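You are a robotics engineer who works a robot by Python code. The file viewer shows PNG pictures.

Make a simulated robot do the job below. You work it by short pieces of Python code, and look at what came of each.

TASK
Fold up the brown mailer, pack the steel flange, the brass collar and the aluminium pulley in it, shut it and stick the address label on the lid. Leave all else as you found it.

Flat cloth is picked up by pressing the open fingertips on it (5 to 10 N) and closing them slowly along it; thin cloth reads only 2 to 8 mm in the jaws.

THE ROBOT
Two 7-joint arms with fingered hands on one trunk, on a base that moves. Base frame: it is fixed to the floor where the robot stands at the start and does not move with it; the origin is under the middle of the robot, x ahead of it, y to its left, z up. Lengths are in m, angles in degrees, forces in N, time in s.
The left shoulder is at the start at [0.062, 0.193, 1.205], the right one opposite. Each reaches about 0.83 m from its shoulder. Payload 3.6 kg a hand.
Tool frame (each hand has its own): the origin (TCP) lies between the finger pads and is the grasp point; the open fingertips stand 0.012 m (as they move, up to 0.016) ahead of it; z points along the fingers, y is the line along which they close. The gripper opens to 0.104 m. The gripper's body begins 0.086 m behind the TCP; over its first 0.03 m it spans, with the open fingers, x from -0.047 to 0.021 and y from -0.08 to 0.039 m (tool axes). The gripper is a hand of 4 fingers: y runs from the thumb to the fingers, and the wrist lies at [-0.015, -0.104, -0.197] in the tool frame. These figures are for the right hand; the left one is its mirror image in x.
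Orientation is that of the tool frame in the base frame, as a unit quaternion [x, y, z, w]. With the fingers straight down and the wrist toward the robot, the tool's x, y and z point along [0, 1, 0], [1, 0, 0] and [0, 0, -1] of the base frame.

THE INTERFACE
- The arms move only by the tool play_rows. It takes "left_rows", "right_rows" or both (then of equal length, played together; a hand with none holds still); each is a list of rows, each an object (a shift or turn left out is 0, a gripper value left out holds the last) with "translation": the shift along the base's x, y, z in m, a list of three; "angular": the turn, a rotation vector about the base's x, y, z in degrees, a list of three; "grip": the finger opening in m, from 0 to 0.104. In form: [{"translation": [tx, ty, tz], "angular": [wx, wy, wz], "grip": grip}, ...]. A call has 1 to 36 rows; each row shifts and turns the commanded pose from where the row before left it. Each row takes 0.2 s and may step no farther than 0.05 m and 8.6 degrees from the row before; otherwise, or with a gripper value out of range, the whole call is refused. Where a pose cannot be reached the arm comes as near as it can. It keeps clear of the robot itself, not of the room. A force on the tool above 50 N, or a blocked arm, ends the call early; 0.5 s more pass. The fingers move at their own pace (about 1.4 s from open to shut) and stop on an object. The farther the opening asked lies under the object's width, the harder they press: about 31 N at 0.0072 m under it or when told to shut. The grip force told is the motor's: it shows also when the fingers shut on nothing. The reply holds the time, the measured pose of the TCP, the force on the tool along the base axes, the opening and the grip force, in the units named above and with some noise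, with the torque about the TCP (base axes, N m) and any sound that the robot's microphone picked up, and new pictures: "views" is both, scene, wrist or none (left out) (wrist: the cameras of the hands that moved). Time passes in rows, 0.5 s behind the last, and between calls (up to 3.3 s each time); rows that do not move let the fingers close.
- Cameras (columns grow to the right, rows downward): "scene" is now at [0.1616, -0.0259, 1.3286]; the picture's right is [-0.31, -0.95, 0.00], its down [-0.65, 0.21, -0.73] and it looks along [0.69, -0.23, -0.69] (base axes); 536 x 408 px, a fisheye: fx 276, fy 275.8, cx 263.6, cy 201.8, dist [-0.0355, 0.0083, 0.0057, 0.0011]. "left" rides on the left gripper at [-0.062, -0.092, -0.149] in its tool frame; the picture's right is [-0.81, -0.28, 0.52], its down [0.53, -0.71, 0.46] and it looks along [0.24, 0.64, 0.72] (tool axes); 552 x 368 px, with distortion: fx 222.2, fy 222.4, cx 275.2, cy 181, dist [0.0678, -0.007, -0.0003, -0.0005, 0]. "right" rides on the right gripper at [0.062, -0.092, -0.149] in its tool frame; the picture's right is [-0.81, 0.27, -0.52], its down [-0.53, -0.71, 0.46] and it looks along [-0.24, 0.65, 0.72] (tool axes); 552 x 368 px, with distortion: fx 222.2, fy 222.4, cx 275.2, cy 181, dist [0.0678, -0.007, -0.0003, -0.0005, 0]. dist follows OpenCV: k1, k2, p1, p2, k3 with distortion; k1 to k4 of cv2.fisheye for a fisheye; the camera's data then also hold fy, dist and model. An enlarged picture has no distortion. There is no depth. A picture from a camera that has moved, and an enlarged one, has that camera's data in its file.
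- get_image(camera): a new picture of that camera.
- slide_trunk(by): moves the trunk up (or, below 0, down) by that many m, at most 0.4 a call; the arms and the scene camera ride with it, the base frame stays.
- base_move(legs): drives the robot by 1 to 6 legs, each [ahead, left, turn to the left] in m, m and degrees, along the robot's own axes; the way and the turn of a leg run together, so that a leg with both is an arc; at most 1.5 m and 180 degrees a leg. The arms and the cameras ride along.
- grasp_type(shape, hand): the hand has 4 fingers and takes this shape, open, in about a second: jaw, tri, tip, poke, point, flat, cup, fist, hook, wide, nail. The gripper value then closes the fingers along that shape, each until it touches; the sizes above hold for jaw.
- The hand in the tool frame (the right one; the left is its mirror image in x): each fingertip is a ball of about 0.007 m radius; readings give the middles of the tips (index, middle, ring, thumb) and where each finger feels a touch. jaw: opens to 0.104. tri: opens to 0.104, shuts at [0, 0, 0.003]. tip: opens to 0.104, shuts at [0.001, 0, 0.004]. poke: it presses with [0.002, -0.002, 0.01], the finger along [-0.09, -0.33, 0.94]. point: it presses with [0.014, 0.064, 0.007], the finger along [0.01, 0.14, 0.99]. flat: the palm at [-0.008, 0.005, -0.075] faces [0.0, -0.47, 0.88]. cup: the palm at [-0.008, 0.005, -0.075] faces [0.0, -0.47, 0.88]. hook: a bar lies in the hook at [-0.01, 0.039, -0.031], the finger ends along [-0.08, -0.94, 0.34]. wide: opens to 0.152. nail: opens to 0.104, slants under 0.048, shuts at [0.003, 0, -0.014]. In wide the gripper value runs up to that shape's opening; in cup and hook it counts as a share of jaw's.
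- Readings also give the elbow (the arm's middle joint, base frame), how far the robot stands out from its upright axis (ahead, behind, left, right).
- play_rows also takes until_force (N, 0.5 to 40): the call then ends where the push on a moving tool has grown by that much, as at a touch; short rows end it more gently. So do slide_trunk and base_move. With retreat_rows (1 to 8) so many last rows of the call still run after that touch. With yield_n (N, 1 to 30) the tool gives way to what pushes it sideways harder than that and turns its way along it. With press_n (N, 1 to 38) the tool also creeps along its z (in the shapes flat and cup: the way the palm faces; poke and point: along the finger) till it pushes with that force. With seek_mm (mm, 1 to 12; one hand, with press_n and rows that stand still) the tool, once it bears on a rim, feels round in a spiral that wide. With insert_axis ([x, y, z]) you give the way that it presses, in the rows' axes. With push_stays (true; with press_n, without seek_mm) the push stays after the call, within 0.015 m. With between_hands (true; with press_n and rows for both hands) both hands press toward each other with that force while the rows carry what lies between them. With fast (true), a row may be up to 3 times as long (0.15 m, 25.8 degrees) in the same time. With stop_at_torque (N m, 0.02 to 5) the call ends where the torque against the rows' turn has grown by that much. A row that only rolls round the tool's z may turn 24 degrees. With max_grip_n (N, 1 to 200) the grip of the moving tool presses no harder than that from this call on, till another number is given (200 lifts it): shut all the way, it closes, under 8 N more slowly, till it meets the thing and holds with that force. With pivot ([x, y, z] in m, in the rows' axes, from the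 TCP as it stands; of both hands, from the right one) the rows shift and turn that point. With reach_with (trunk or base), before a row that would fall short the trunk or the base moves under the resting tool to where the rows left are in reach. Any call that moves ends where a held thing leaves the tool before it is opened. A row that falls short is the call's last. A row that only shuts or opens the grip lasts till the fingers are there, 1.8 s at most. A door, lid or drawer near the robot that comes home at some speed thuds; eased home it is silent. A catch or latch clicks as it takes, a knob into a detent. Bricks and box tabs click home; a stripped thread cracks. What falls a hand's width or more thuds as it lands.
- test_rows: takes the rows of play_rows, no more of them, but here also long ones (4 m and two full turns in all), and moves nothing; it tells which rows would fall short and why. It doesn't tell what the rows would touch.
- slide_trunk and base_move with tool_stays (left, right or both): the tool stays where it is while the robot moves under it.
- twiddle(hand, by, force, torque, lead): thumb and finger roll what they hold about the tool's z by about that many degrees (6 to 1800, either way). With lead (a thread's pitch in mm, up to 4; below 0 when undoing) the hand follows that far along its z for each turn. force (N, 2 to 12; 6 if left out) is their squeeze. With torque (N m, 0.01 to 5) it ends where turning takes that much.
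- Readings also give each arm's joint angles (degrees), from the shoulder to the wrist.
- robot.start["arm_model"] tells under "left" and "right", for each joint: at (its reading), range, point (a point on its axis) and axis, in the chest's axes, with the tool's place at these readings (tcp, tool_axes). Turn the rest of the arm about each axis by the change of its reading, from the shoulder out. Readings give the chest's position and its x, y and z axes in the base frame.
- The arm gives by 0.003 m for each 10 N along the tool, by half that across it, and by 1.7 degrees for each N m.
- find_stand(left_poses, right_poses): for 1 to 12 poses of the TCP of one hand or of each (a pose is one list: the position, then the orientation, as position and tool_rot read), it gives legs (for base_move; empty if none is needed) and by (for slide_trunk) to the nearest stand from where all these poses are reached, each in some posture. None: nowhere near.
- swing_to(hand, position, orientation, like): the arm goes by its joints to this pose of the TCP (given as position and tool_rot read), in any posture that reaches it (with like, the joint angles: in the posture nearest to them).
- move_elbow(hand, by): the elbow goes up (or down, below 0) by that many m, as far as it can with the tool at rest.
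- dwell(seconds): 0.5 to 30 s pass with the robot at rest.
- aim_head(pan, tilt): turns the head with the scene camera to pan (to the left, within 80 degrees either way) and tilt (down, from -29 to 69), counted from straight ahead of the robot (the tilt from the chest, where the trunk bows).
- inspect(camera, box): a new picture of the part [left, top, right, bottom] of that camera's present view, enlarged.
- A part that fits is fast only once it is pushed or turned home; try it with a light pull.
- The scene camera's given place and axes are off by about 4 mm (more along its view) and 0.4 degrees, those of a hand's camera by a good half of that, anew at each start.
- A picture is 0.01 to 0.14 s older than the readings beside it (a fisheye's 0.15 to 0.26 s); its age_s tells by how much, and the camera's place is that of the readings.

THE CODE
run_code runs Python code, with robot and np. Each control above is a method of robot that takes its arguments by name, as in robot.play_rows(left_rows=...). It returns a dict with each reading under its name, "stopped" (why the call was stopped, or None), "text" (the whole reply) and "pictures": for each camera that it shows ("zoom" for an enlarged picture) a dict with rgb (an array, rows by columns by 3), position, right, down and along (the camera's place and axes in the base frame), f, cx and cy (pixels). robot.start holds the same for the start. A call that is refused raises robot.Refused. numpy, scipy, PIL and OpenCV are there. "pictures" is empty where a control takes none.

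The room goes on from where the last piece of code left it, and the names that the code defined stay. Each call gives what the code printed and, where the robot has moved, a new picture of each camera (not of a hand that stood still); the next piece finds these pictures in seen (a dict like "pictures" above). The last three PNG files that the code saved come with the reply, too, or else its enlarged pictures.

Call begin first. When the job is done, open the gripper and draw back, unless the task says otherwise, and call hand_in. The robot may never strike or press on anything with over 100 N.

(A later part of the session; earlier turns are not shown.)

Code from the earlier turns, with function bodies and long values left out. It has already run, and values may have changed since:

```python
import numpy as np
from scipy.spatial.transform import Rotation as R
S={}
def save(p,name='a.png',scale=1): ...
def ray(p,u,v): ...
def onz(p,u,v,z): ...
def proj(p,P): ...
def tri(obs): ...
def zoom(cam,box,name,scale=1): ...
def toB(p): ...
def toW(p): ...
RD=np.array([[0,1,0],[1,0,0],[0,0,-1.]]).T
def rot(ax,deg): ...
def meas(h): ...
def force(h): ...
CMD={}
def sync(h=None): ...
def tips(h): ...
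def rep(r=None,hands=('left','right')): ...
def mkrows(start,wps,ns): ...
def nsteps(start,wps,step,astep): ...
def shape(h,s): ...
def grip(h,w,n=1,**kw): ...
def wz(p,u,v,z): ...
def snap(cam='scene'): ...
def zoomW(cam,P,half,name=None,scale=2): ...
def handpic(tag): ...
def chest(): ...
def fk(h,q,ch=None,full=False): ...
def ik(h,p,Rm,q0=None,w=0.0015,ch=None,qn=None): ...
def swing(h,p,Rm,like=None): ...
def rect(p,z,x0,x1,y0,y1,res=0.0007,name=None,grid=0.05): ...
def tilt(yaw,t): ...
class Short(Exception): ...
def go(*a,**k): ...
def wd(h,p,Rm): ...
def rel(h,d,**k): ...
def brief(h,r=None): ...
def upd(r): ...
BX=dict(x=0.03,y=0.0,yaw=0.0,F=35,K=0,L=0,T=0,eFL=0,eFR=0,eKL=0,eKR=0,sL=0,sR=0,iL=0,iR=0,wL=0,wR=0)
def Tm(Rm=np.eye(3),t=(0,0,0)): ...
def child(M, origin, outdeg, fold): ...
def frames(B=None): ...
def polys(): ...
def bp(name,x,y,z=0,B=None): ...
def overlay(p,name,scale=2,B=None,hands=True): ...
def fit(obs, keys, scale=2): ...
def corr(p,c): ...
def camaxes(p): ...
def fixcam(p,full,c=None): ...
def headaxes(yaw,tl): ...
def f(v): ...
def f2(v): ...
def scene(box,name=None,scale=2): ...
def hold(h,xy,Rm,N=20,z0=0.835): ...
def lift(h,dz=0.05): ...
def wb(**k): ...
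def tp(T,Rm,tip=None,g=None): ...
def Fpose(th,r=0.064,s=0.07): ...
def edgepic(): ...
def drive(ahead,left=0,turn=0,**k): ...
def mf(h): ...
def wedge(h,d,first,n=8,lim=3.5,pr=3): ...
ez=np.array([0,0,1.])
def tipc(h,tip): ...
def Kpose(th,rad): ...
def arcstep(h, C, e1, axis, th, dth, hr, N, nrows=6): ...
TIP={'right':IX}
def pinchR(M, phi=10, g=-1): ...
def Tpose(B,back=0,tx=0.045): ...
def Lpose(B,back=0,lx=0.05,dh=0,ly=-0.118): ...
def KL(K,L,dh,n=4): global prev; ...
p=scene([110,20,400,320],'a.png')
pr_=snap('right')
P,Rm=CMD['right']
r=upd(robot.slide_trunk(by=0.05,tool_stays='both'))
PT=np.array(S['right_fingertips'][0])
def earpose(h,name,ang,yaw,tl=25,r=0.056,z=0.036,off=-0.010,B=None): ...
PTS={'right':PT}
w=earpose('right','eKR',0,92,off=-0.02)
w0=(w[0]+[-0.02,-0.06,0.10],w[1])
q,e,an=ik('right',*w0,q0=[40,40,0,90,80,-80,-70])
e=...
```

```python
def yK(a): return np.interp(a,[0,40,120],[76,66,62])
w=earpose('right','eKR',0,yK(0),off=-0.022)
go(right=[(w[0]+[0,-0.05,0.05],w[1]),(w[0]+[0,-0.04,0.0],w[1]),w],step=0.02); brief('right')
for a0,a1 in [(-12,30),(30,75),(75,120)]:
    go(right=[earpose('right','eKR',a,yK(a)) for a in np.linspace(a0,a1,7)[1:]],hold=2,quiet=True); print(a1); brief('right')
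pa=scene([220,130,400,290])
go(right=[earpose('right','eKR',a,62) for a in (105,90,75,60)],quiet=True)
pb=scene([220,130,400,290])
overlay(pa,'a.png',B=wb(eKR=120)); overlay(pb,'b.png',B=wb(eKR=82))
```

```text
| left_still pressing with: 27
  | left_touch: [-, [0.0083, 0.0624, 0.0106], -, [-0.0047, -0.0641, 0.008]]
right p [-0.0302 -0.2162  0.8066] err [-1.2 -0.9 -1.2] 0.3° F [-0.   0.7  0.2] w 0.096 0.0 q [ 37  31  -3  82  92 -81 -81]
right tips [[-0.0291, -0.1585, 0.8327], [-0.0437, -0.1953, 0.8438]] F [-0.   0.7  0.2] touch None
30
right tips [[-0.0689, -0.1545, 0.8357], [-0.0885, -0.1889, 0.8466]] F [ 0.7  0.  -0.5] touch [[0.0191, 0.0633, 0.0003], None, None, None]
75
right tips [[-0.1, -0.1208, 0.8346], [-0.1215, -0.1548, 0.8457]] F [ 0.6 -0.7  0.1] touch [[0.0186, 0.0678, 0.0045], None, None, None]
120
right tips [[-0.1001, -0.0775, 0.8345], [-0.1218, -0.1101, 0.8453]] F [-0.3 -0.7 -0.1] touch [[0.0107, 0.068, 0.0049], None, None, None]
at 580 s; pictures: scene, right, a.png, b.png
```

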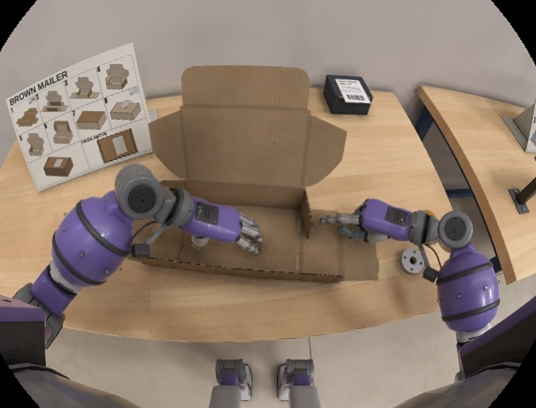

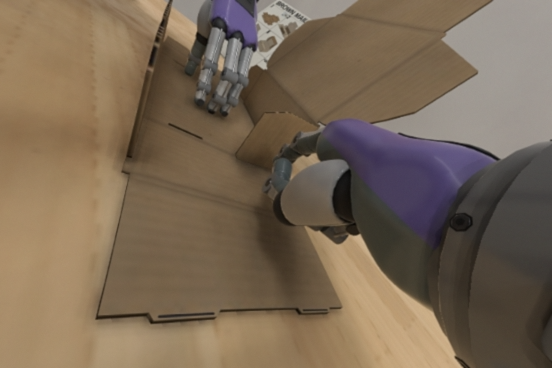

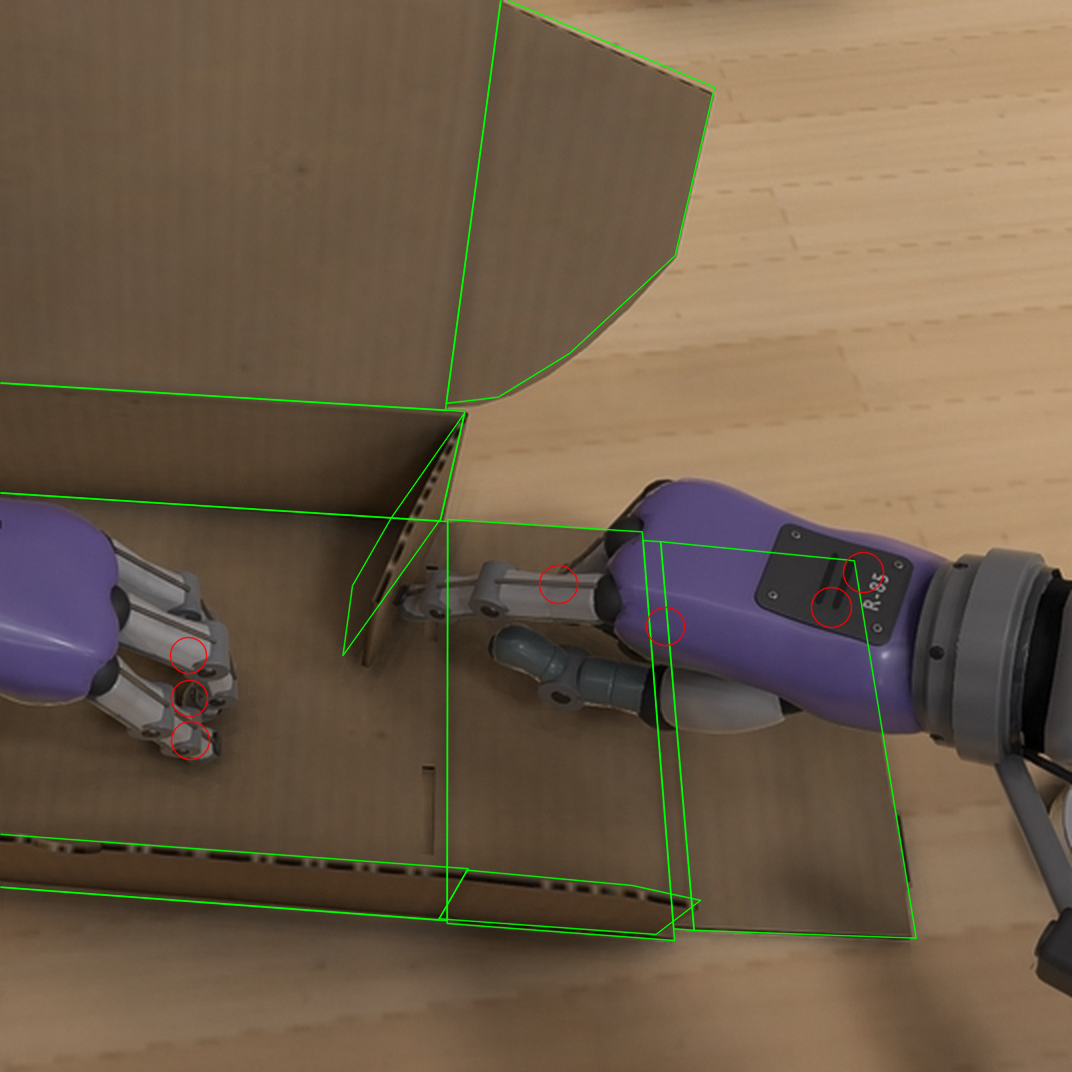

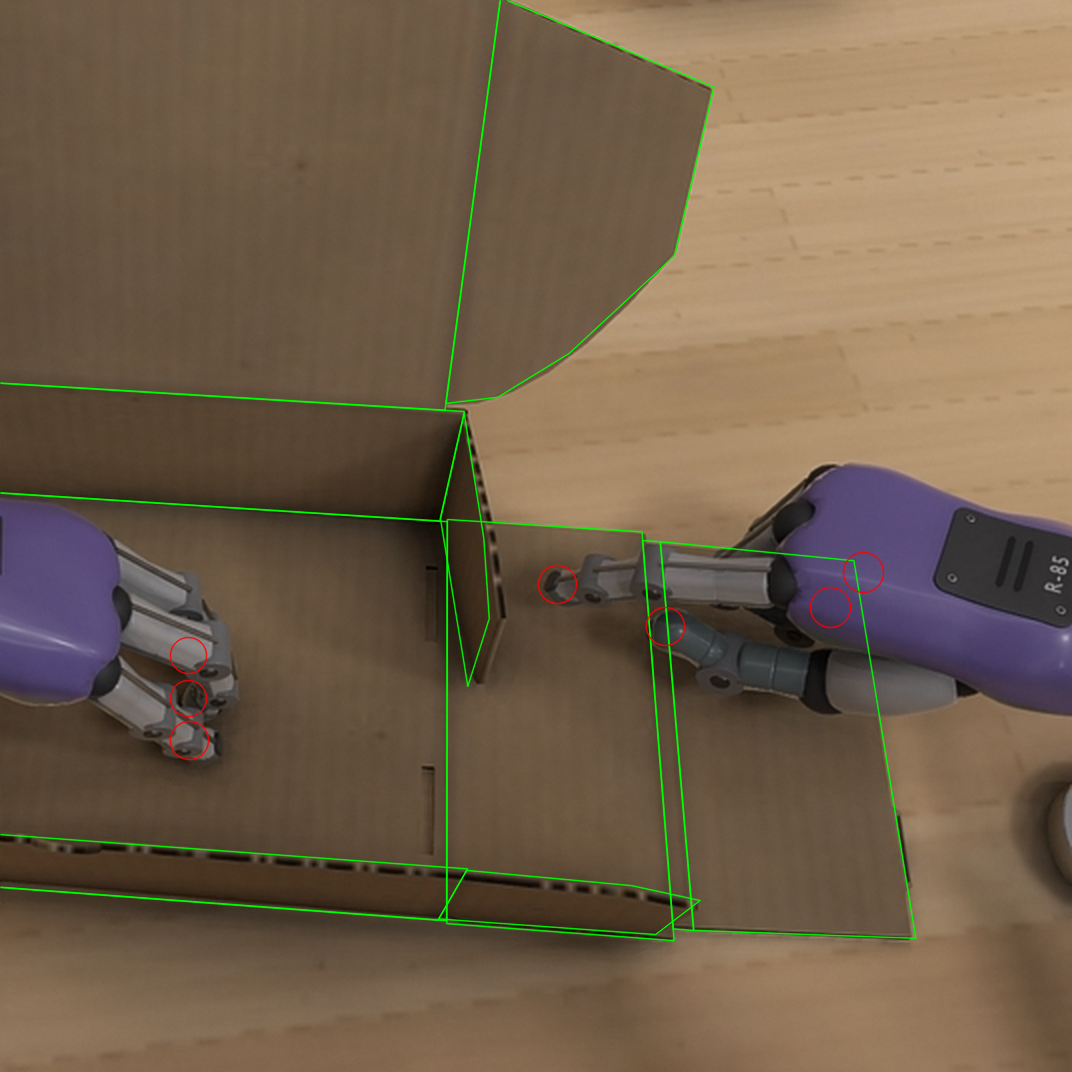

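```python
go(right=[earpose('right','eKR',a,62) for a in (80,95,108,118,129)],hold=1,quiet=True)
go(right=[earpose('right','eKR',a,62) for a in (115,100,85,70)],quiet=True)
def yF(a): return np.interp(a,[0,60,128],[45,55,65])
w=earpose('right','eFR',0,yF(0),off=-0.022)
P=CMD['right'][0]
go(right=[(P+[-0.01,-0.05,0.075],None),(w[0]+[0,-0.04,0.075],w[1]),(w[0]+[0,-0.02,0.0],w[1]),w],step=0.025,quiet=True); brief('right')
for a0,a1 in [(-12,30),(30,75),(75,126)]:
    go(right=[earpose('right','eFR',a,yF(a)) for a in np.linspace(a0,a1,7)[1:]],hold=2,quiet=True); print(a1); brief('right')
go(right=[earpose('right','eFR',a,62) for a in (112,98,84,70)],quiet=True)
rel('right',[0.02,-0.06,0.05],quiet=True)
pb=scene([220,130,400,290]); overlay(pb,'b.png',B=wb(eKR=84,eFR=84))
```

```text
right tips [[-0.2366, -0.1417, 0.8329], [-0.2685, -0.1668, 0.8424]] F [ 0.4  0.2 -0.1] touch None
30
right tips [[-0.1965, -0.1424, 0.8344], [-0.2243, -0.1693, 0.8461]] F [-0.7 -0.7 -0.3] touch [[0.0103, 0.0674, 0.0058], None, None, None]
75
right tips [[-0.1613, -0.1156, 0.8395], [-0.1864, -0.1463, 0.8485]] F [-0.2 -0.8 -0. ] touch [[0.0113, 0.0689, 0.0051], None, None, None]
126
right tips [[-0.1591, -0.0654, 0.8401], [-0.1798, -0.0993, 0.8491]] F [ 0.3 -0.8  0.2] touch [[0.018, 0.0693, 0.0049], None, None, None]
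at 601 s; pictures: scene, right, b.png
```

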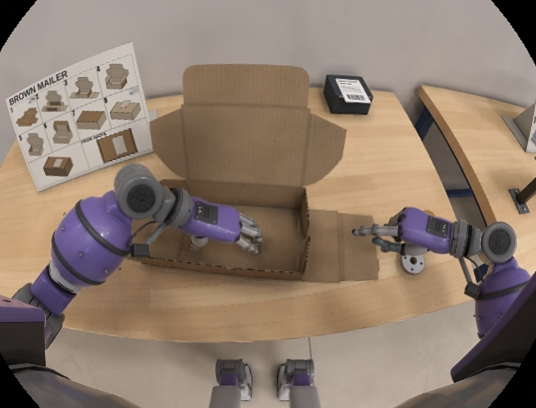

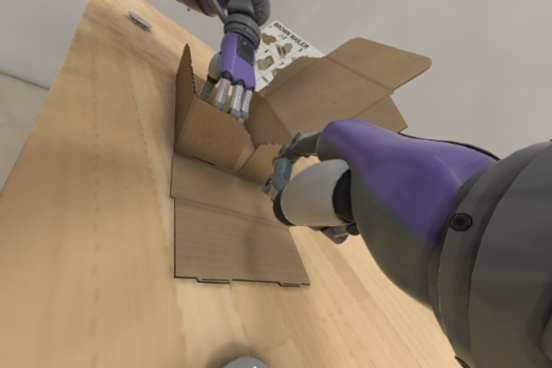

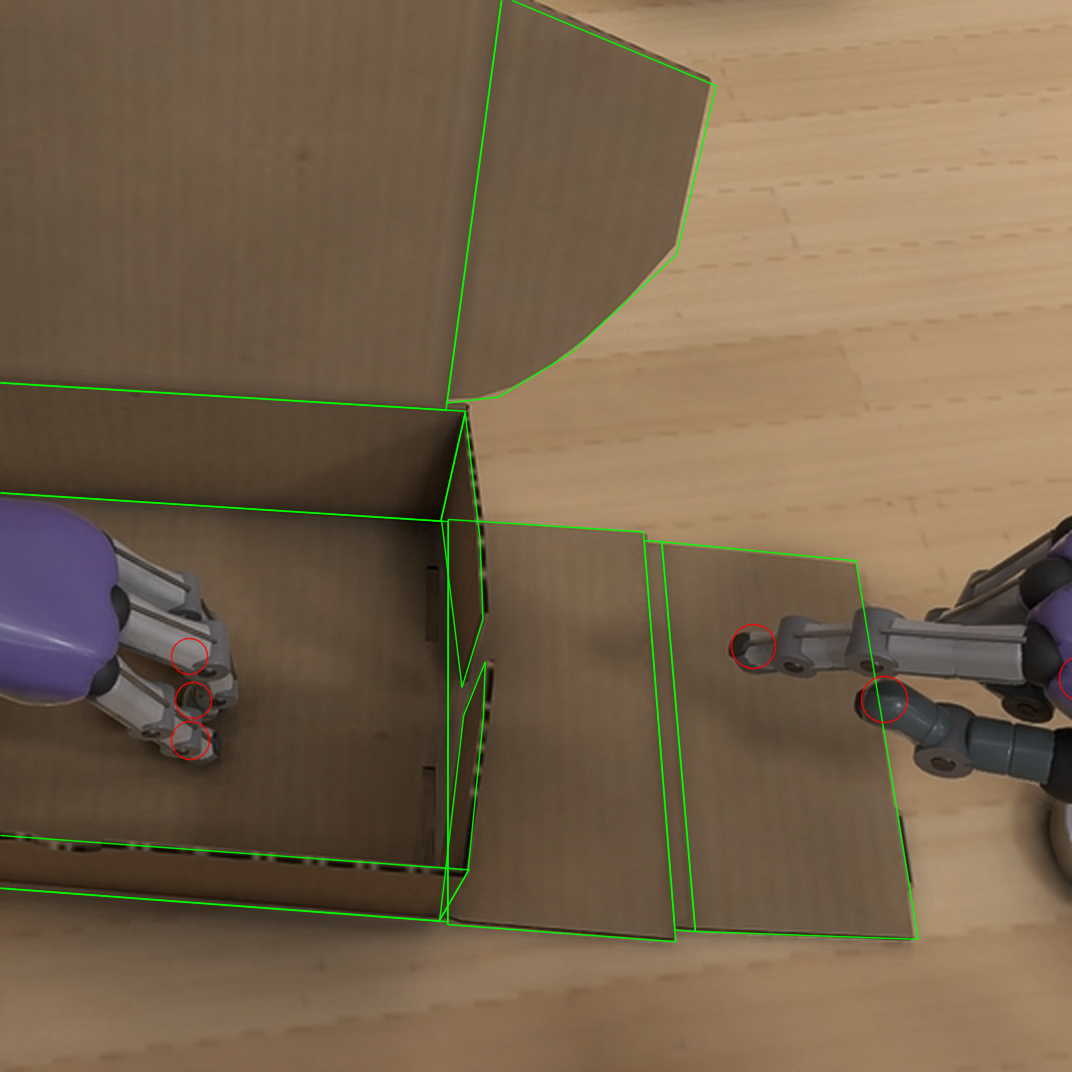

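```python
BX.update(eKR=84,eFR=82,F=85,K=87)
lift('left',0.11)
go(left=([-0.10,0.26,0.95],tilt(-60,10)),quiet=True)
shape('left','point'); PTS['left']=np.array(S['left_fingertips'][0])
go(right=([-0.11,-0.22,0.95],tilt(65,5)),quiet=True)
shape('right','jaw')
drive(0,0.07,0,tool_stays='both')
RR_=rot('z',75)@RD
c=bp('base',0.0,-0.025)
go(right=([c[0],c[1],0.93],RR_),quiet=True)
hold('right',c[:2],RR_,N=20)
p=scene([110,60,380,300]); overlay(p,'a.png')
```

```text
resync left [-0.0023  0.0027 -0.0105]
left point [[-0.0142, 0.0686, -0.0018], [0.0087, -0.0079, -0.0523], [0.0251, -0.0104, -0.0594], [-0.019, 0.034, -0.0285]] None
right jaw [[0.0071, 0.059, 0.0036], [-0.0113, 0.0544, 0.0042], [-0.0275, 0.0518, 0.0023], [0.0012, -0.0563, 0.0033]] None
None robot at [-0.4896  0.0483] 0.3000000000000007
STOPPED: stopped in row 9 (right hand): the force on the tool changed by as much as was asked; the commanded pose now lies on the row's line, as far along as the tool got
  | right_touch: [-, [-0.0085, 0.0607, 0.013], -, -]
  | stopped in row 9 (right hand): the force on the tool changed by as much as was asked; the commanded pose now lies on the row's line, as far along as the tool got
right p [-0.1223  0.0017  0.8149] err [0. 0. 0.] 0.0° F [ 0.3 -0.8  1.7] w 0.0981 0.0 q [ 40  35 -38 119  55 -72 -27]
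right tips [[-0.1108, 0.061, 0.8114], [-0.1351, -0.0554, 0.809]] F [-1.7 -4.1 17.1] touch [None, [-0.0089, 0.0608, 0.0122], None, [0.0024, -0.0639, 0.0071]]
at 625 s; pictures: scene, right, left, a.png
```

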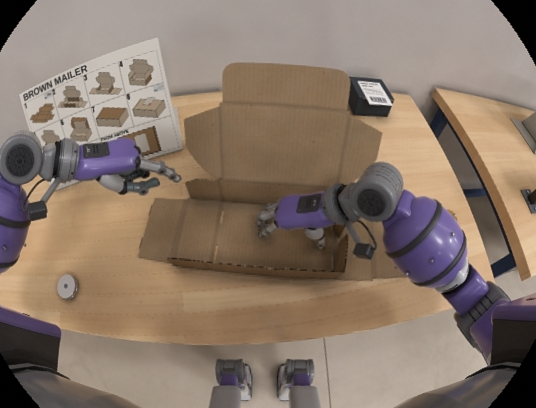

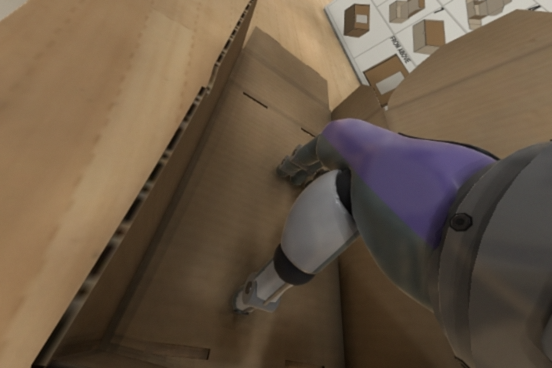

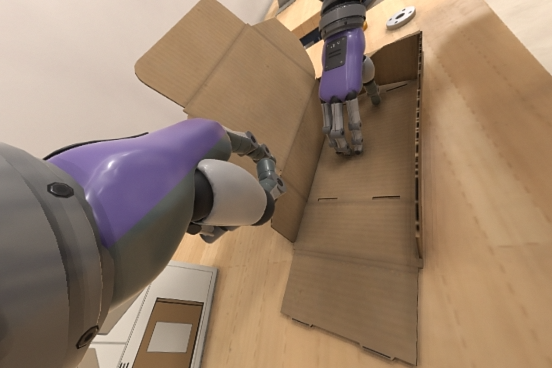

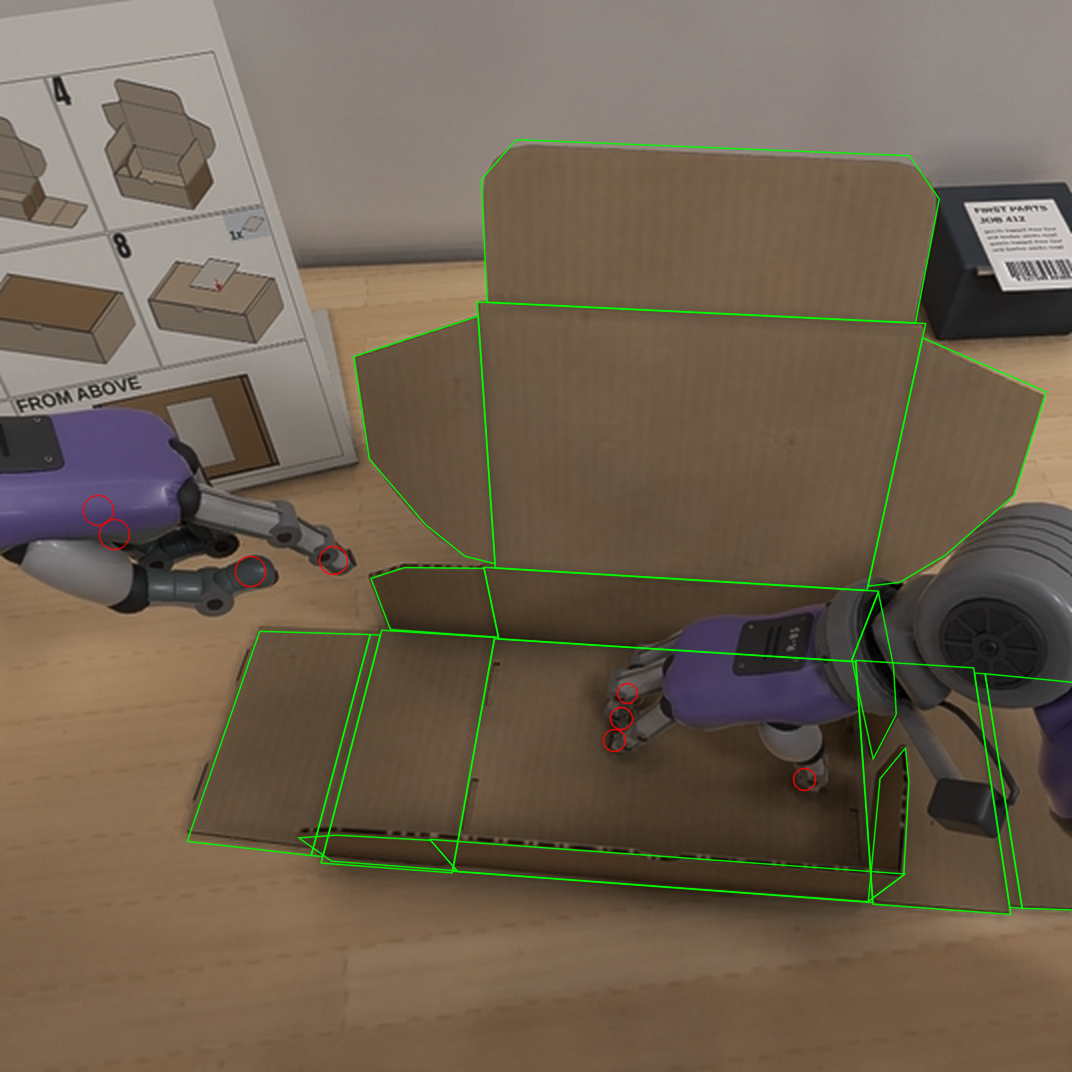

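```python
def yKl(a): return -np.interp(a,[0,40,120],[80,70,66])
w=earpose('left','eKL',0,yKl(0),off=-0.022)
go(left=[(w[0]+[-0.01,0.06,0.09],w[1]),(w[0]+[0,0.04,0.0],w[1]),w],step=0.02,quiet=True); brief('left')
for a0,a1 in [(-12,30),(30,75),(75,126)]:
    go(left=[earpose('left','eKL',a,yKl(a)) for a in np.linspace(a0,a1,7)[1:]],hold=2,quiet=True); print(a1); brief('left')
go(left=[earpose('left','eKL',a,-66) for a in (115,100,85,70)],quiet=True)
def yFl(a): return -np.interp(a,[0,60,128],[53,62,69])
w=earpose('left','eFL',0,yFl(0),off=-0.022)
P=CMD['left'][0]
go(left=[(P+[-0.01,0.05,0.075],None),(w[0]+[0,0.04,0.075],w[1]),(w[0]+[0,0.02,0.0],w[1]),w],step=0.025,quiet=True); brief('left')
for a0,a1 in [(-12,30),(30,75),(75,126)]:
    go(left=[earpose('left','eFL',a,yFl(a)) for a in np.linspace(a0,a1,7)[1:]],hold=2,quiet=True); print(a1); brief('left')
go(left=[earpose('left','eFL',a,-66) for a in (112,98,84,70)],quiet=True)
rel('left',[0.02,0.06,0.05],quiet=True)
pb=scene([130,130,310,290]); overlay(pb,'b.png',B=wb(eKL=84,eFL=84))
```

```text
left tips [[-0.0029, 0.199, 0.8333], [-0.0152, 0.2374, 0.8452]] F [ 0.1  0.6 -0.2] touch None
30
left tips [[-0.0451, 0.1999, 0.8348], [-0.0606, 0.2357, 0.8461]] F [ 1.   0.2 -0. ] touch [[-0.0195, 0.0627, -0.0006], None, None, None]
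75
left tips [[-0.0791, 0.1736, 0.8379], [-0.0984, 0.209, 0.8489]] F [ 0.5  0.6 -0.2] touch [[-0.0191, 0.068, 0.0048], None, None, None]
126
left tips [[-0.0837, 0.1249, 0.8383], [-0.1033, 0.159, 0.8495]] F [-0.1  1.1 -0.3] touch [[-0.0098, 0.0694, 0.0054], None, None, None]
left tips [[-0.2142, 0.215, 0.8321], [-0.2411, 0.2437, 0.8435]] F [-0.1 -0.5  0.2] touch None
30
left tips [[-0.1736, 0.2094, 0.8339], [-0.1982, 0.2397, 0.8462]] F [-1.1  0.1 -0.3] touch [[-0.0103, 0.0681, 0.0059], None, None, None]
75
left tips [[-0.1418, 0.1771, 0.8401], [-0.1633, 0.2113, 0.8506]] F [-0.8  1.   0.3] touch [[-0.0193, 0.0677, 0.005], None, None, None]
126
left tips [[-0.1467, 0.1285, 0.8386], [-0.1657, 0.1635, 0.8498]] F [0.3 0.9 0. ] touch [[-0.0175, 0.0691, 0.0048], None, None, None]
at 655 s; pictures: scene, left, b.png
```

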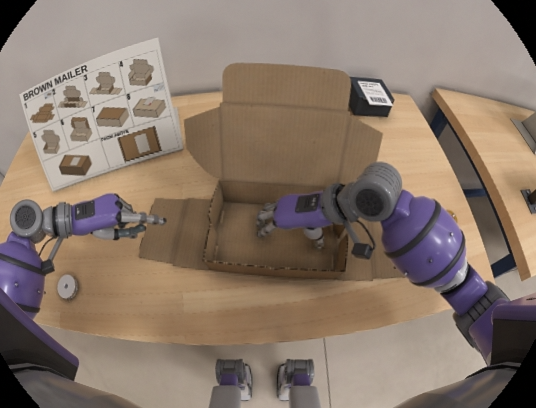

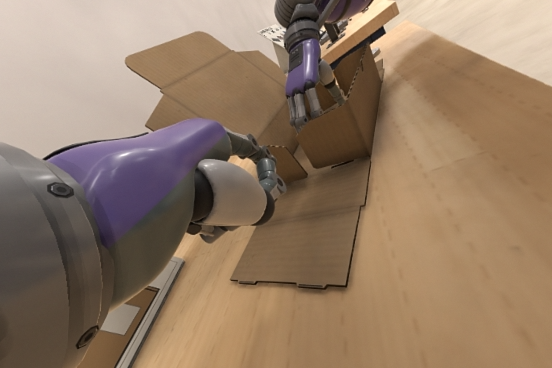

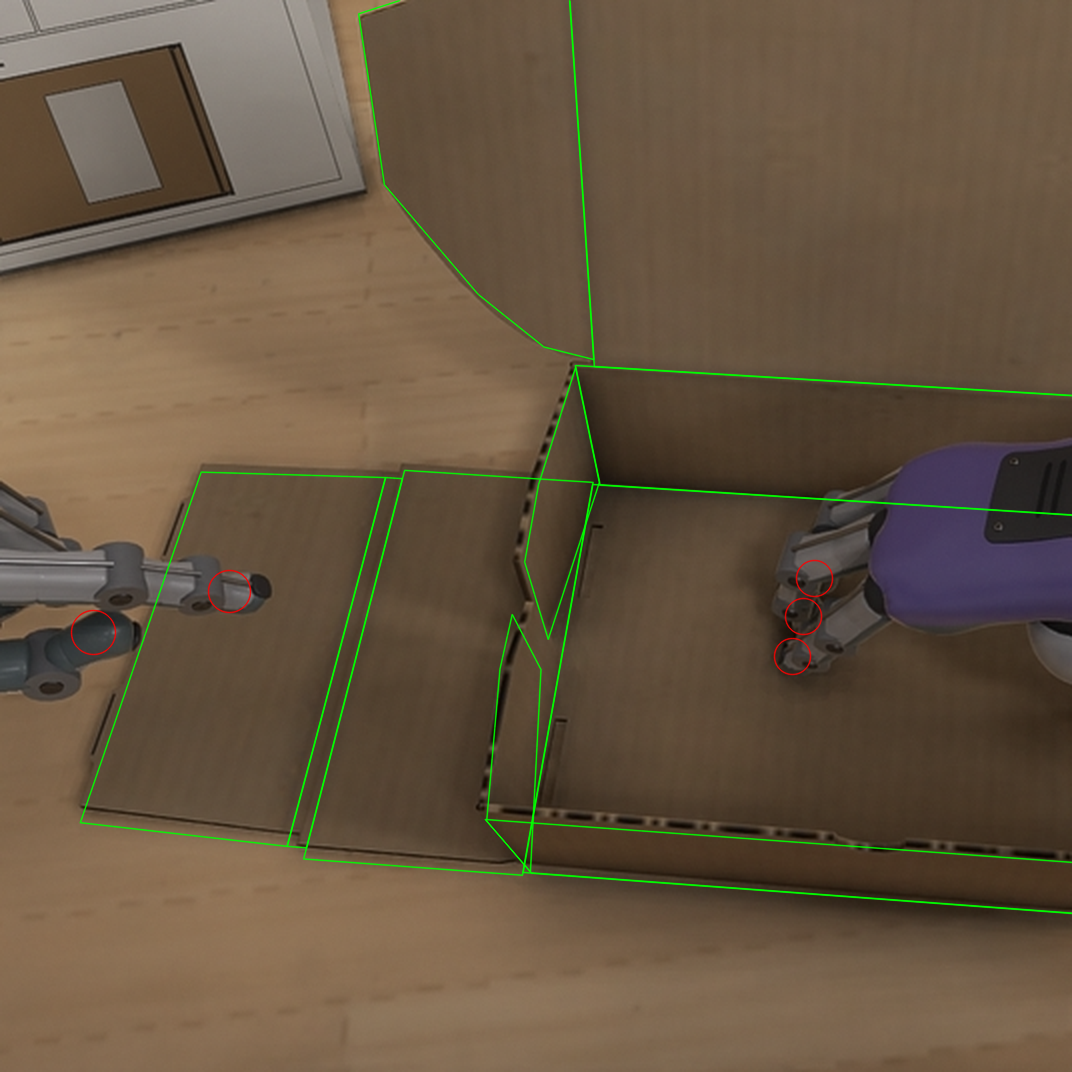

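```python
BX.update(eKL=80,eFL=88)
lift('right',0.02); grip('right',0.035)
c=bp('base',0.0,-0.045)
hold('right',c[:2],rot('z',72)@RD,N=20)
go(left=([-0.11,0.33,0.90],tilt(-85,6)),quiet=True)
shape('left','nail'); grip('left',0.044)
THL=np.array(S['left_fingertips'][3]); print(THL)
p=scene([110,130,390,310],'a.png')
ey=rot('z',BX['yaw'])[:,1]; ex=rot('z',BX['yaw'])[:,0]
E=bp('iL',0.076,0.0); print(E)
RL=tilt(-90+BX['yaw']-6,6)
w=tp(E+ey*0.02+[0,0,0.02],RL,THL); print(ik('left',*w,q0=S['left_joint angles']))
go(left=w)
rel('left',[0,0,-0.02],step=0.0015,until_force=2,quiet=True)
overlay(snap('left'),'b.png')
```

```text
resync right [-0.0007 -0.0027 -0.0091]
STOPPED: stopped in row 9 (right hand): the force on the tool changed by as much as was asked; the commanded pose now lies on the row's line, as far along as the tool got
  | right_touch: [[0.0104, 0.0263, 0.012], -, -, -]
  | stopped in row 9 (right hand): the force on the tool changed by as much as was asked; the commanded pose now lies on the row's line, as far along as the tool got
right p [-0.123  -0.0157  0.8167] err [0. 0. 0.] 0.0° F [ 0.3 -0.2  0.3] w 0.0348 0.0 q [ 38  37 -36 121  55 -71 -25]
right tips [[-0.1219, 0.0049, 0.8104], [-0.1302, -0.0386, 0.8118]] F [-0.8 -1.4 17.7] touch [[0.0098, 0.0209, 0.0108], [-0.0063, 0.0202, 0.0106], None, [0.0041, -0.0252, 0.0109]]
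left nail [[-0.0014, 0.0559, 0.0034], [0.0078, -0.0053, -0.0475], [0.0248, -0.0068, -0.0559], [-0.0005, -0.0536, 0.0036]] None
[-0.001  -0.0269 -0.0149]
[-0.0993  0.3101  0.8025]
(array([ 38.922 ,  46.8329, -16.7499,  92.4975,  91.4158, -90.3709, -85.4203]), np.float64(7.789979423331067e-06), np.float64(0.002476122946935331))
  | right_still pressing with: 20
  | right_touch: [[0.01, 0.0221, 0.012], [-0.007, 0.0212, 0.0123], -, [0.0042, -0.026, 0.0112]]
left p [-0.1022  0.3018  0.8102] err [-0.3 -0.1 -0.3] 0.6° F [-0.7  0.3  0. ] w 0.0433 0.0 q [ 39  47 -18  92  92 -90 -86]
STOPPED: stopped in row 12 (left hand): the force on the tool changed by as much as was asked; the commanded pose now lies on the row's line, as far along as the tool got
  | left_touch: [-, -, -, [0.0027, -0.0328, -0.0072]]
  | right_still pressing with: 20
  | right_touch: [[0.0101, 0.0215, 0.0123], [-0.0063, 0.0205, 0.0132], -, [0.0042, -0.0262, 0.011]]
  | stopped in row 12 (left hand): the force on the tool changed by as much as was asked; the commanded pose now lies on the row's line, as far along as the tool got
left p [-0.1038  0.3027  0.7963] err [0. 0. 0.] 0.0° F [-1.1 -0.5  1.8] w 0.0439 0.1 q [ 39  46 -18  90  91 -89 -88]
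at 672 s; pictures: scene, right, left, a.png, b.png
```

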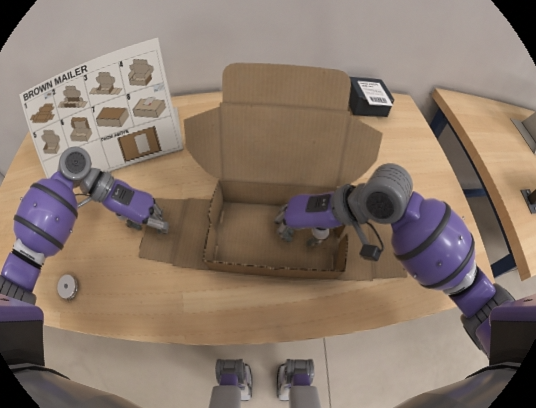

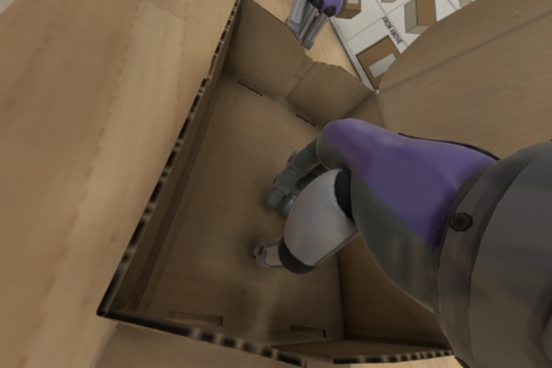

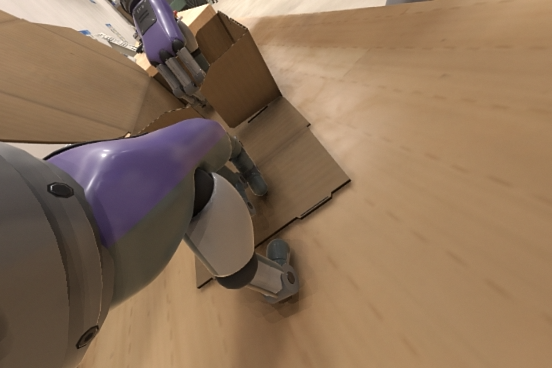

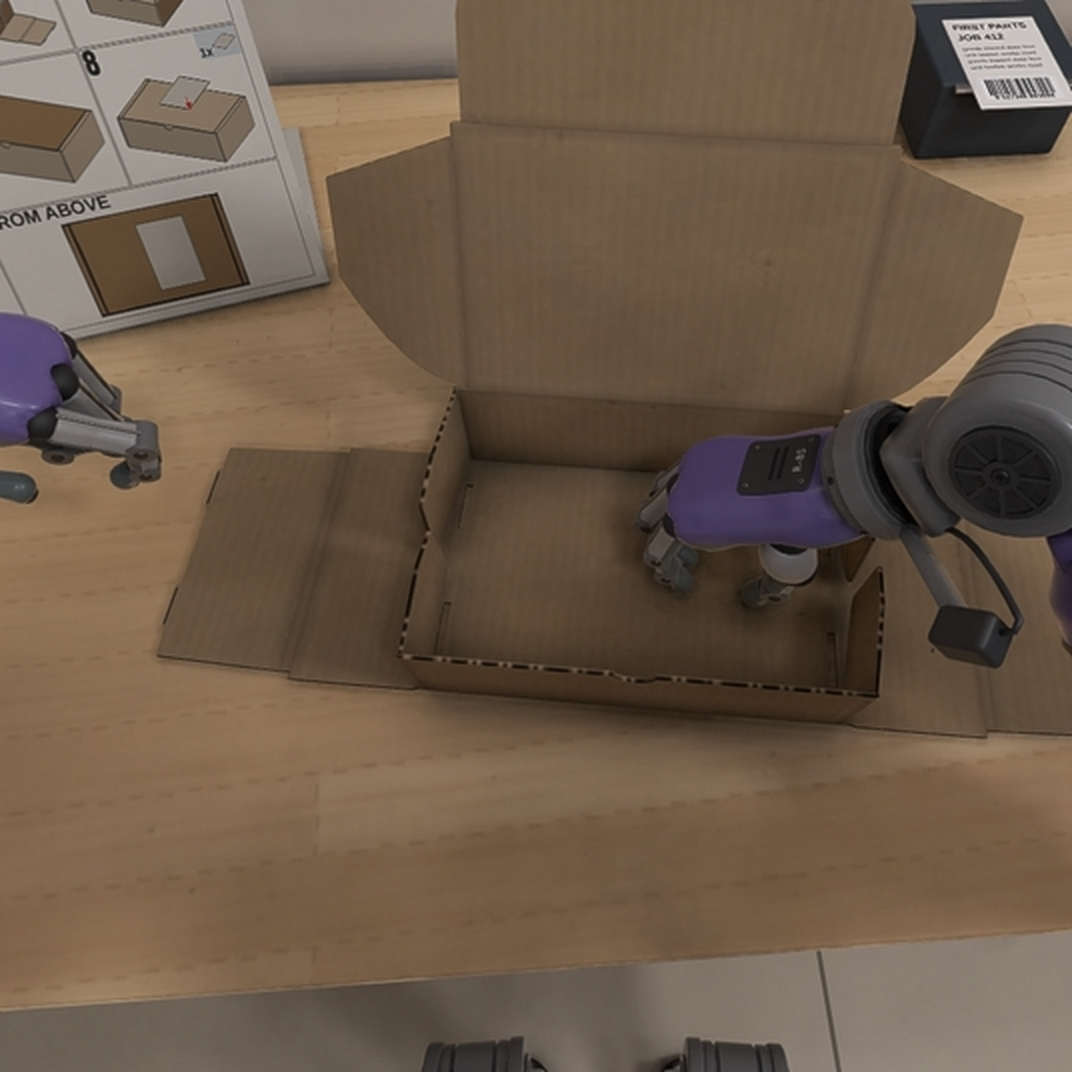

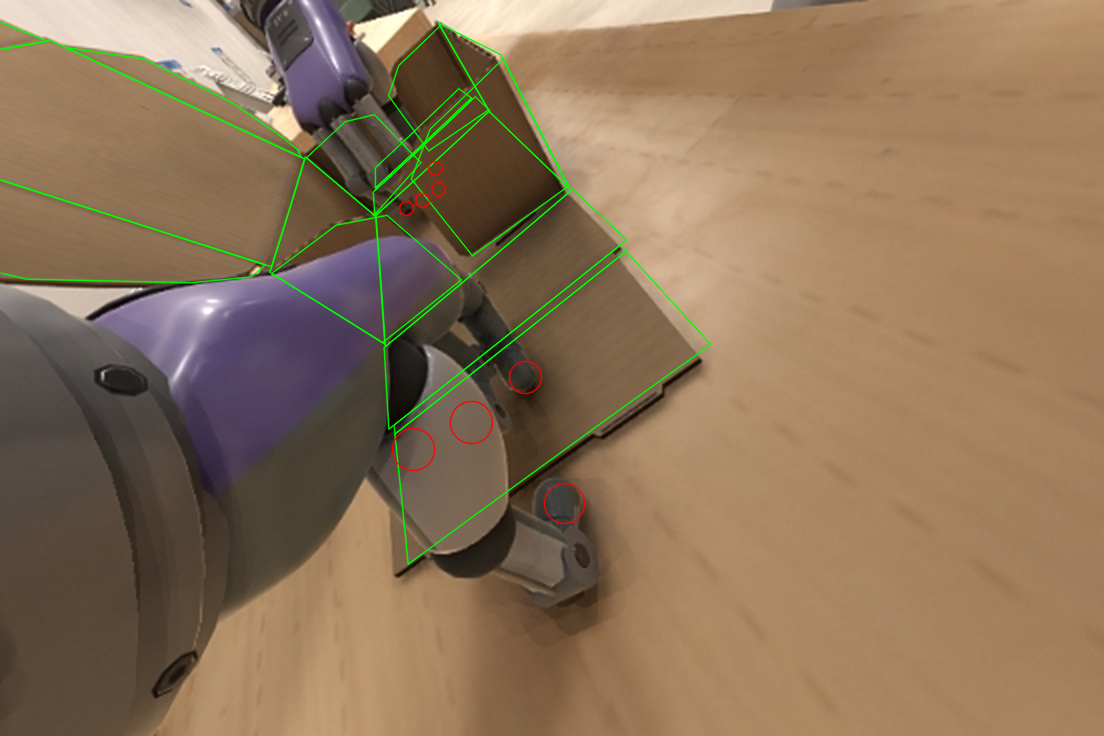

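```python
pl_=snap('left')
fit([(p,159,656,'iL',0.076,0.074),(p,230,449,'iL',0.076,-0.074),(p,289,680,'sL',0.078,0.081),(p,350,448,'sL',0.078,-0.081),(p,987,738,'sR',0.078,-0.081),(p,399,655,'F',0.078,-0.119),(p,879,694,'F',0.078,0.119),(p,455,388,'K',0.077,0.119),(p,451,122,'L',0.156,0.112),(p,1022,215,'wR',0.068,0.125),(pl_,701,357,'iL',0.076,0.074),(pl_,395,573,'iL',0.076,-0.074)],['x','y','yaw','K','L','F'])
THL=np.array(S['left_fingertips'][3])
wedge('left',-ey,0.008,lim=3.5)
TIP['left']=THL
C=bp('iL',0,0); ax=np.cross(ey,ez); th=0
for dth in (3,6,8,8,8,8,8):
    th=arcstep('left',C,ey,ax,th,dth,-0.0,3.5,nrows=4)
    if not S.get('left_touch'): break
```

```text
{'x': -0.1162, 'y': 0.0289, 'yaw': -4.4847, 'K': 90.871, 'L': -25.4018, 'F': 85.1781} res [-3.  0.  1. -3.  1. -1.  3. -2. -2. -1.  0.  0. -2.  0. -0.  2. -0. -2.  2. -0.  0. -1.  3. -1.]
left tips [[-0.1088, 0.2685, 0.8117], [-0.0985, 0.325, 0.807]] F [-0.1  0.5  2.6] touch [None, None, None, [0.0028, -0.0326, -0.0066]]
left tips [[-0.1094, 0.2654, 0.8133], [-0.0992, 0.3226, 0.8083]] F [0.3 0.5 2.9] touch [None, None, None, [0.0029, -0.0331, -0.0072]]
left tips [[-0.1095, 0.2637, 0.8133], [-0.0992, 0.3209, 0.8084]] F [0.2 1.3 3.1] touch [None, None, None, [0.0025, -0.0313, -0.0076]]
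left tips [[-0.1095, 0.2632, 0.8137], [-0.0994, 0.3203, 0.8086]] F [-0.3  4.8  2.9] touch [None, None, None, [0.0021, -0.0283, -0.0072]]
3 r 0.0868 ang 5.8 Fr 4.0 Ft -0.2 [None, None, None, [0.0018, -0.0256, -0.007]]
9 r 0.0880 ang 12.1 Fr 3.9 Ft -0.9 [None, None, None, [0.0027, -0.0243, -0.0068]]
17 r 0.0902 ang 19.7 Fr 4.3 Ft -1.2 [None, None, None, [0.0018, -0.0247, -0.0064]]
25 r 0.0908 ang 27.9 Fr 4.8 Ft -1.5 [None, None, None, [0.0023, -0.0251, -0.0063]]
33 r 0.0939 ang 36.0 Fr 4.6 Ft -1.3 [None, None, None, [0.0026, -0.024, -0.0073]]
41 r 0.0940 ang 44.0 Fr 4.3 Ft -1.7 [None, None, None, [0.0018, -0.0255, -0.0068]]
49 r 0.0944 ang 52.6 Fr 2.9 Ft -1.8 [None, None, None, [0.0009, -0.0267, -0.0082]]
at 687 s; pictures: scene, left
```

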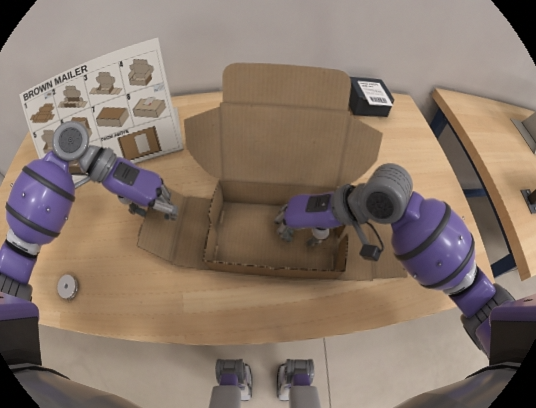

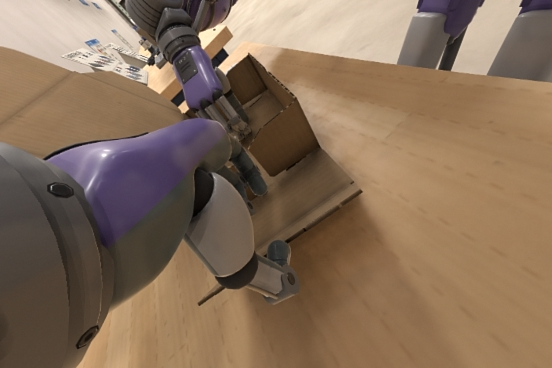

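```python
T=tipc('left',THL)
wps=[]
for a in (-7,-14,-21):
    Q=R.from_rotvec(ax*np.radians(a)).as_matrix(); wps.append(tp(C+Q@(T-C),CMD['left'][1],THL))
go(left=wps,step=0.006,quiet=True); brief('left')
rel('left',ey*0.03+[0,0,-0.005],step=0.01,quiet=True)
p=scene([110,130,310,310],'a.png'); pl_=snap('left'); save(pl_,'b.png',2)
```

```text
left tips [[-0.1088, 0.2575, 0.8558], [-0.0987, 0.3151, 0.8503]] F [-0.8 -0.6  0.4] touch None
at 690 s; pictures: scene, left, a.png, b.png
```

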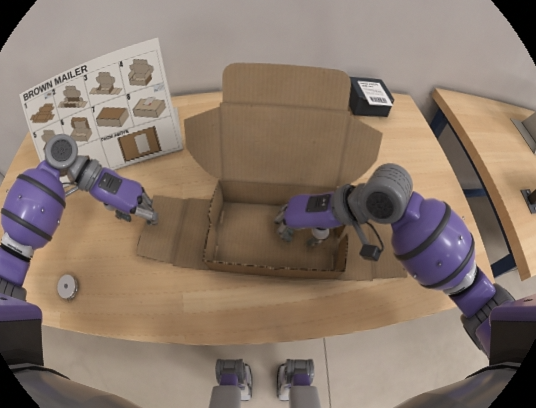

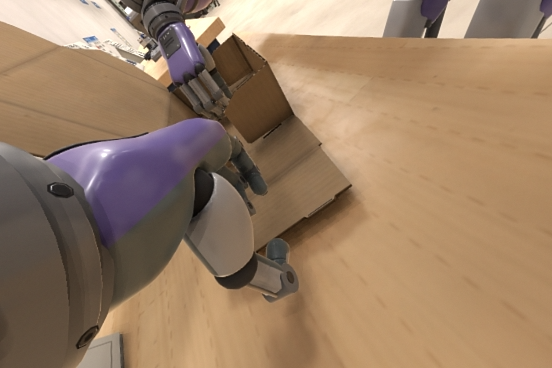

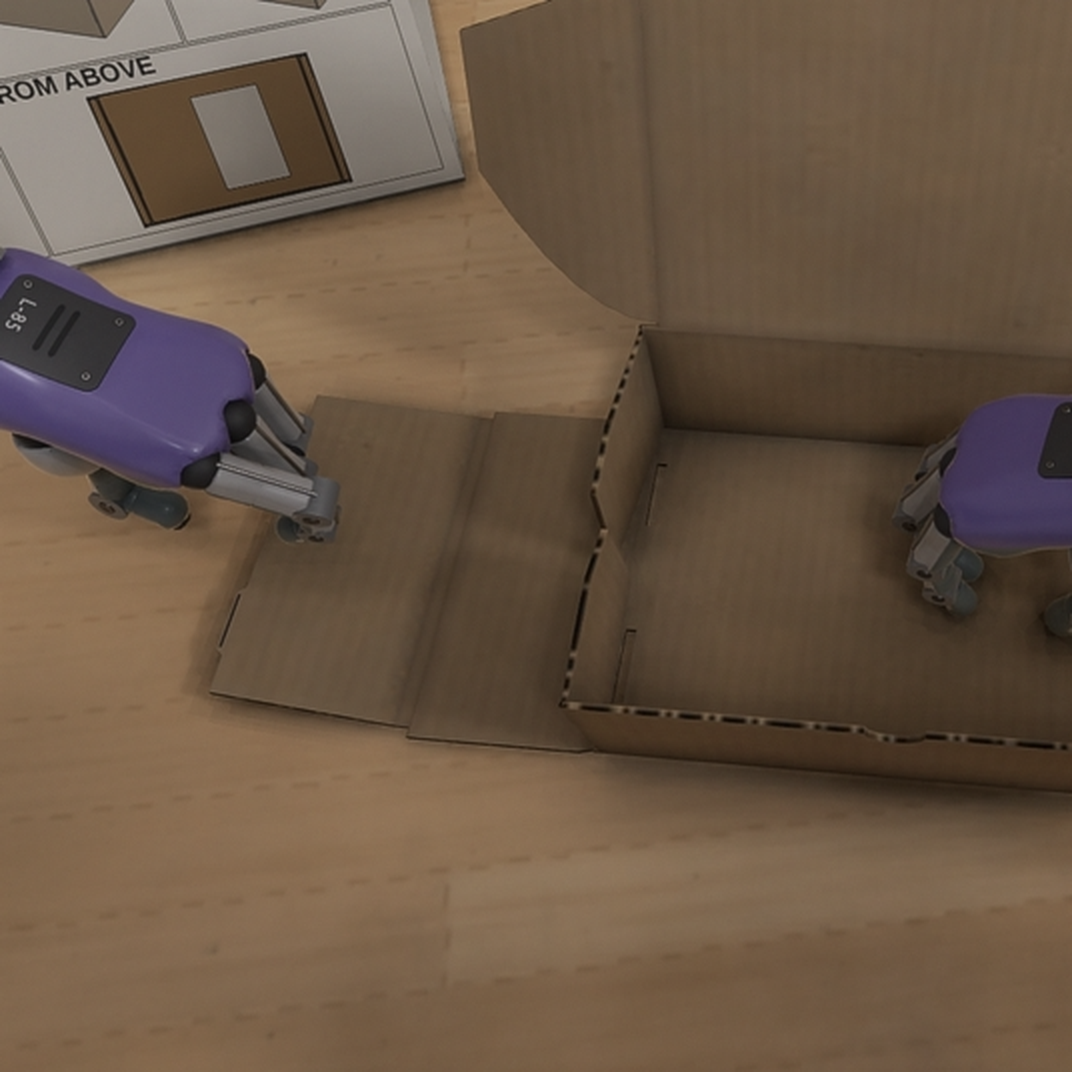

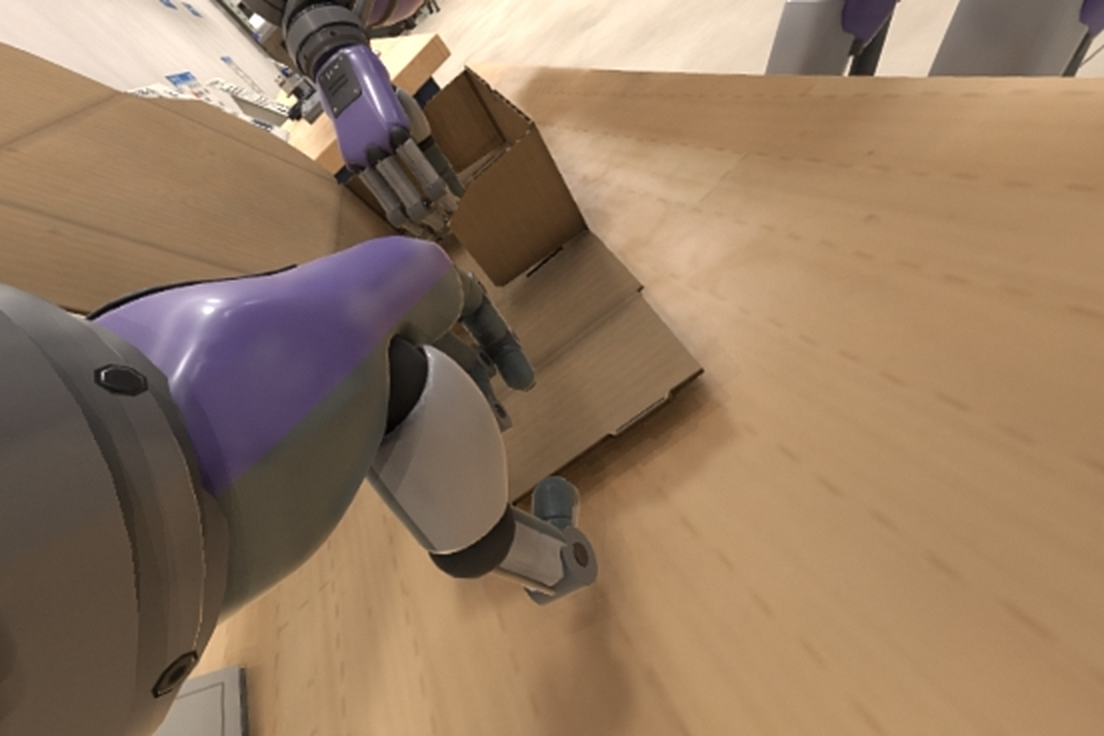

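```python
BX.update(sL=2,iL=10)
fit([(p,210,693,'iL',0.076,0.074),(p,319,396,'iL',0.076,-0.074),(p,407,737,'sL',0.078,0.081),(p,495,412,'sL',0.078,-0.081),(pl_,703,369,'iL',0.076,0.074),(pl_,642,288,'sL',0.078,0.081)],['sL','iL'])
E=bp('iL',0.076,0.0); print(E)
RL=tilt(-90+BX['yaw']+6,16)
go(left=[tp([E[0]+0.002,E[1]+0.025,0.83],RL,THL),tp([E[0]+0.001,E[1]+0.016,0.814],RL,THL)],quiet=True)
rel('left',[0,0,-0.008],step=0.0015,until_force=2,quiet=True); brief('left')
rel('left',[0,0,0.001],quiet=True)
rel('left',-ey*0.027,step=0.004,hold=2,quiet=True); brief('left')
z=zoomW('left',tips('left')[3],100,'b.png',1.5)
```

```text
{'sL': -0.6986, 'iL': 10.8495} res [-1.  2. -1. -1.  3.  1.  3. -2. -2.  2. -1. -1.]
[-0.0942  0.3098  0.8155]
STOPPED: stopped in row 6 (left hand): the force on the tool changed by as much as was asked; the commanded pose now lies on the row's line, as far along as the tool got
  | left_touch: [-, -, -, [0.0011, -0.0525, -0.0137]]
  | right_still pressing with: 20
  | right_touch: [[0.0101, 0.0219, 0.0123], [-0.0074, 0.0217, 0.0116], -, [0.004, -0.0261, 0.0113]]
  | stopped in row 6 (left hand): the force on the tool changed by as much as was asked; the commanded pose now lies on the row's line, as far along as the tool got
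left p [-0.0894  0.2915  0.8021] err [0. 0. 0.] 0.0° F [0.5 0.  1.4] w 0.0437 0.0 q [ 34  44 -11  88  98 -83 -86]
left tips [[-0.0896, 0.2676, 0.8235], [-0.0916, 0.3243, 0.8079]] F [0.5 0.  1.4] touch [None, None, None, [0.0011, -0.0525, -0.0137]]
left tips [[-0.0904, 0.2417, 0.8256], [-0.0919, 0.299, 0.8105]] F [ 0.6  1.3 -0.3] touch [None, None, None, [0.001, -0.0432, -0.0274]]
at 695 s; pictures: scene, left, b.png
```

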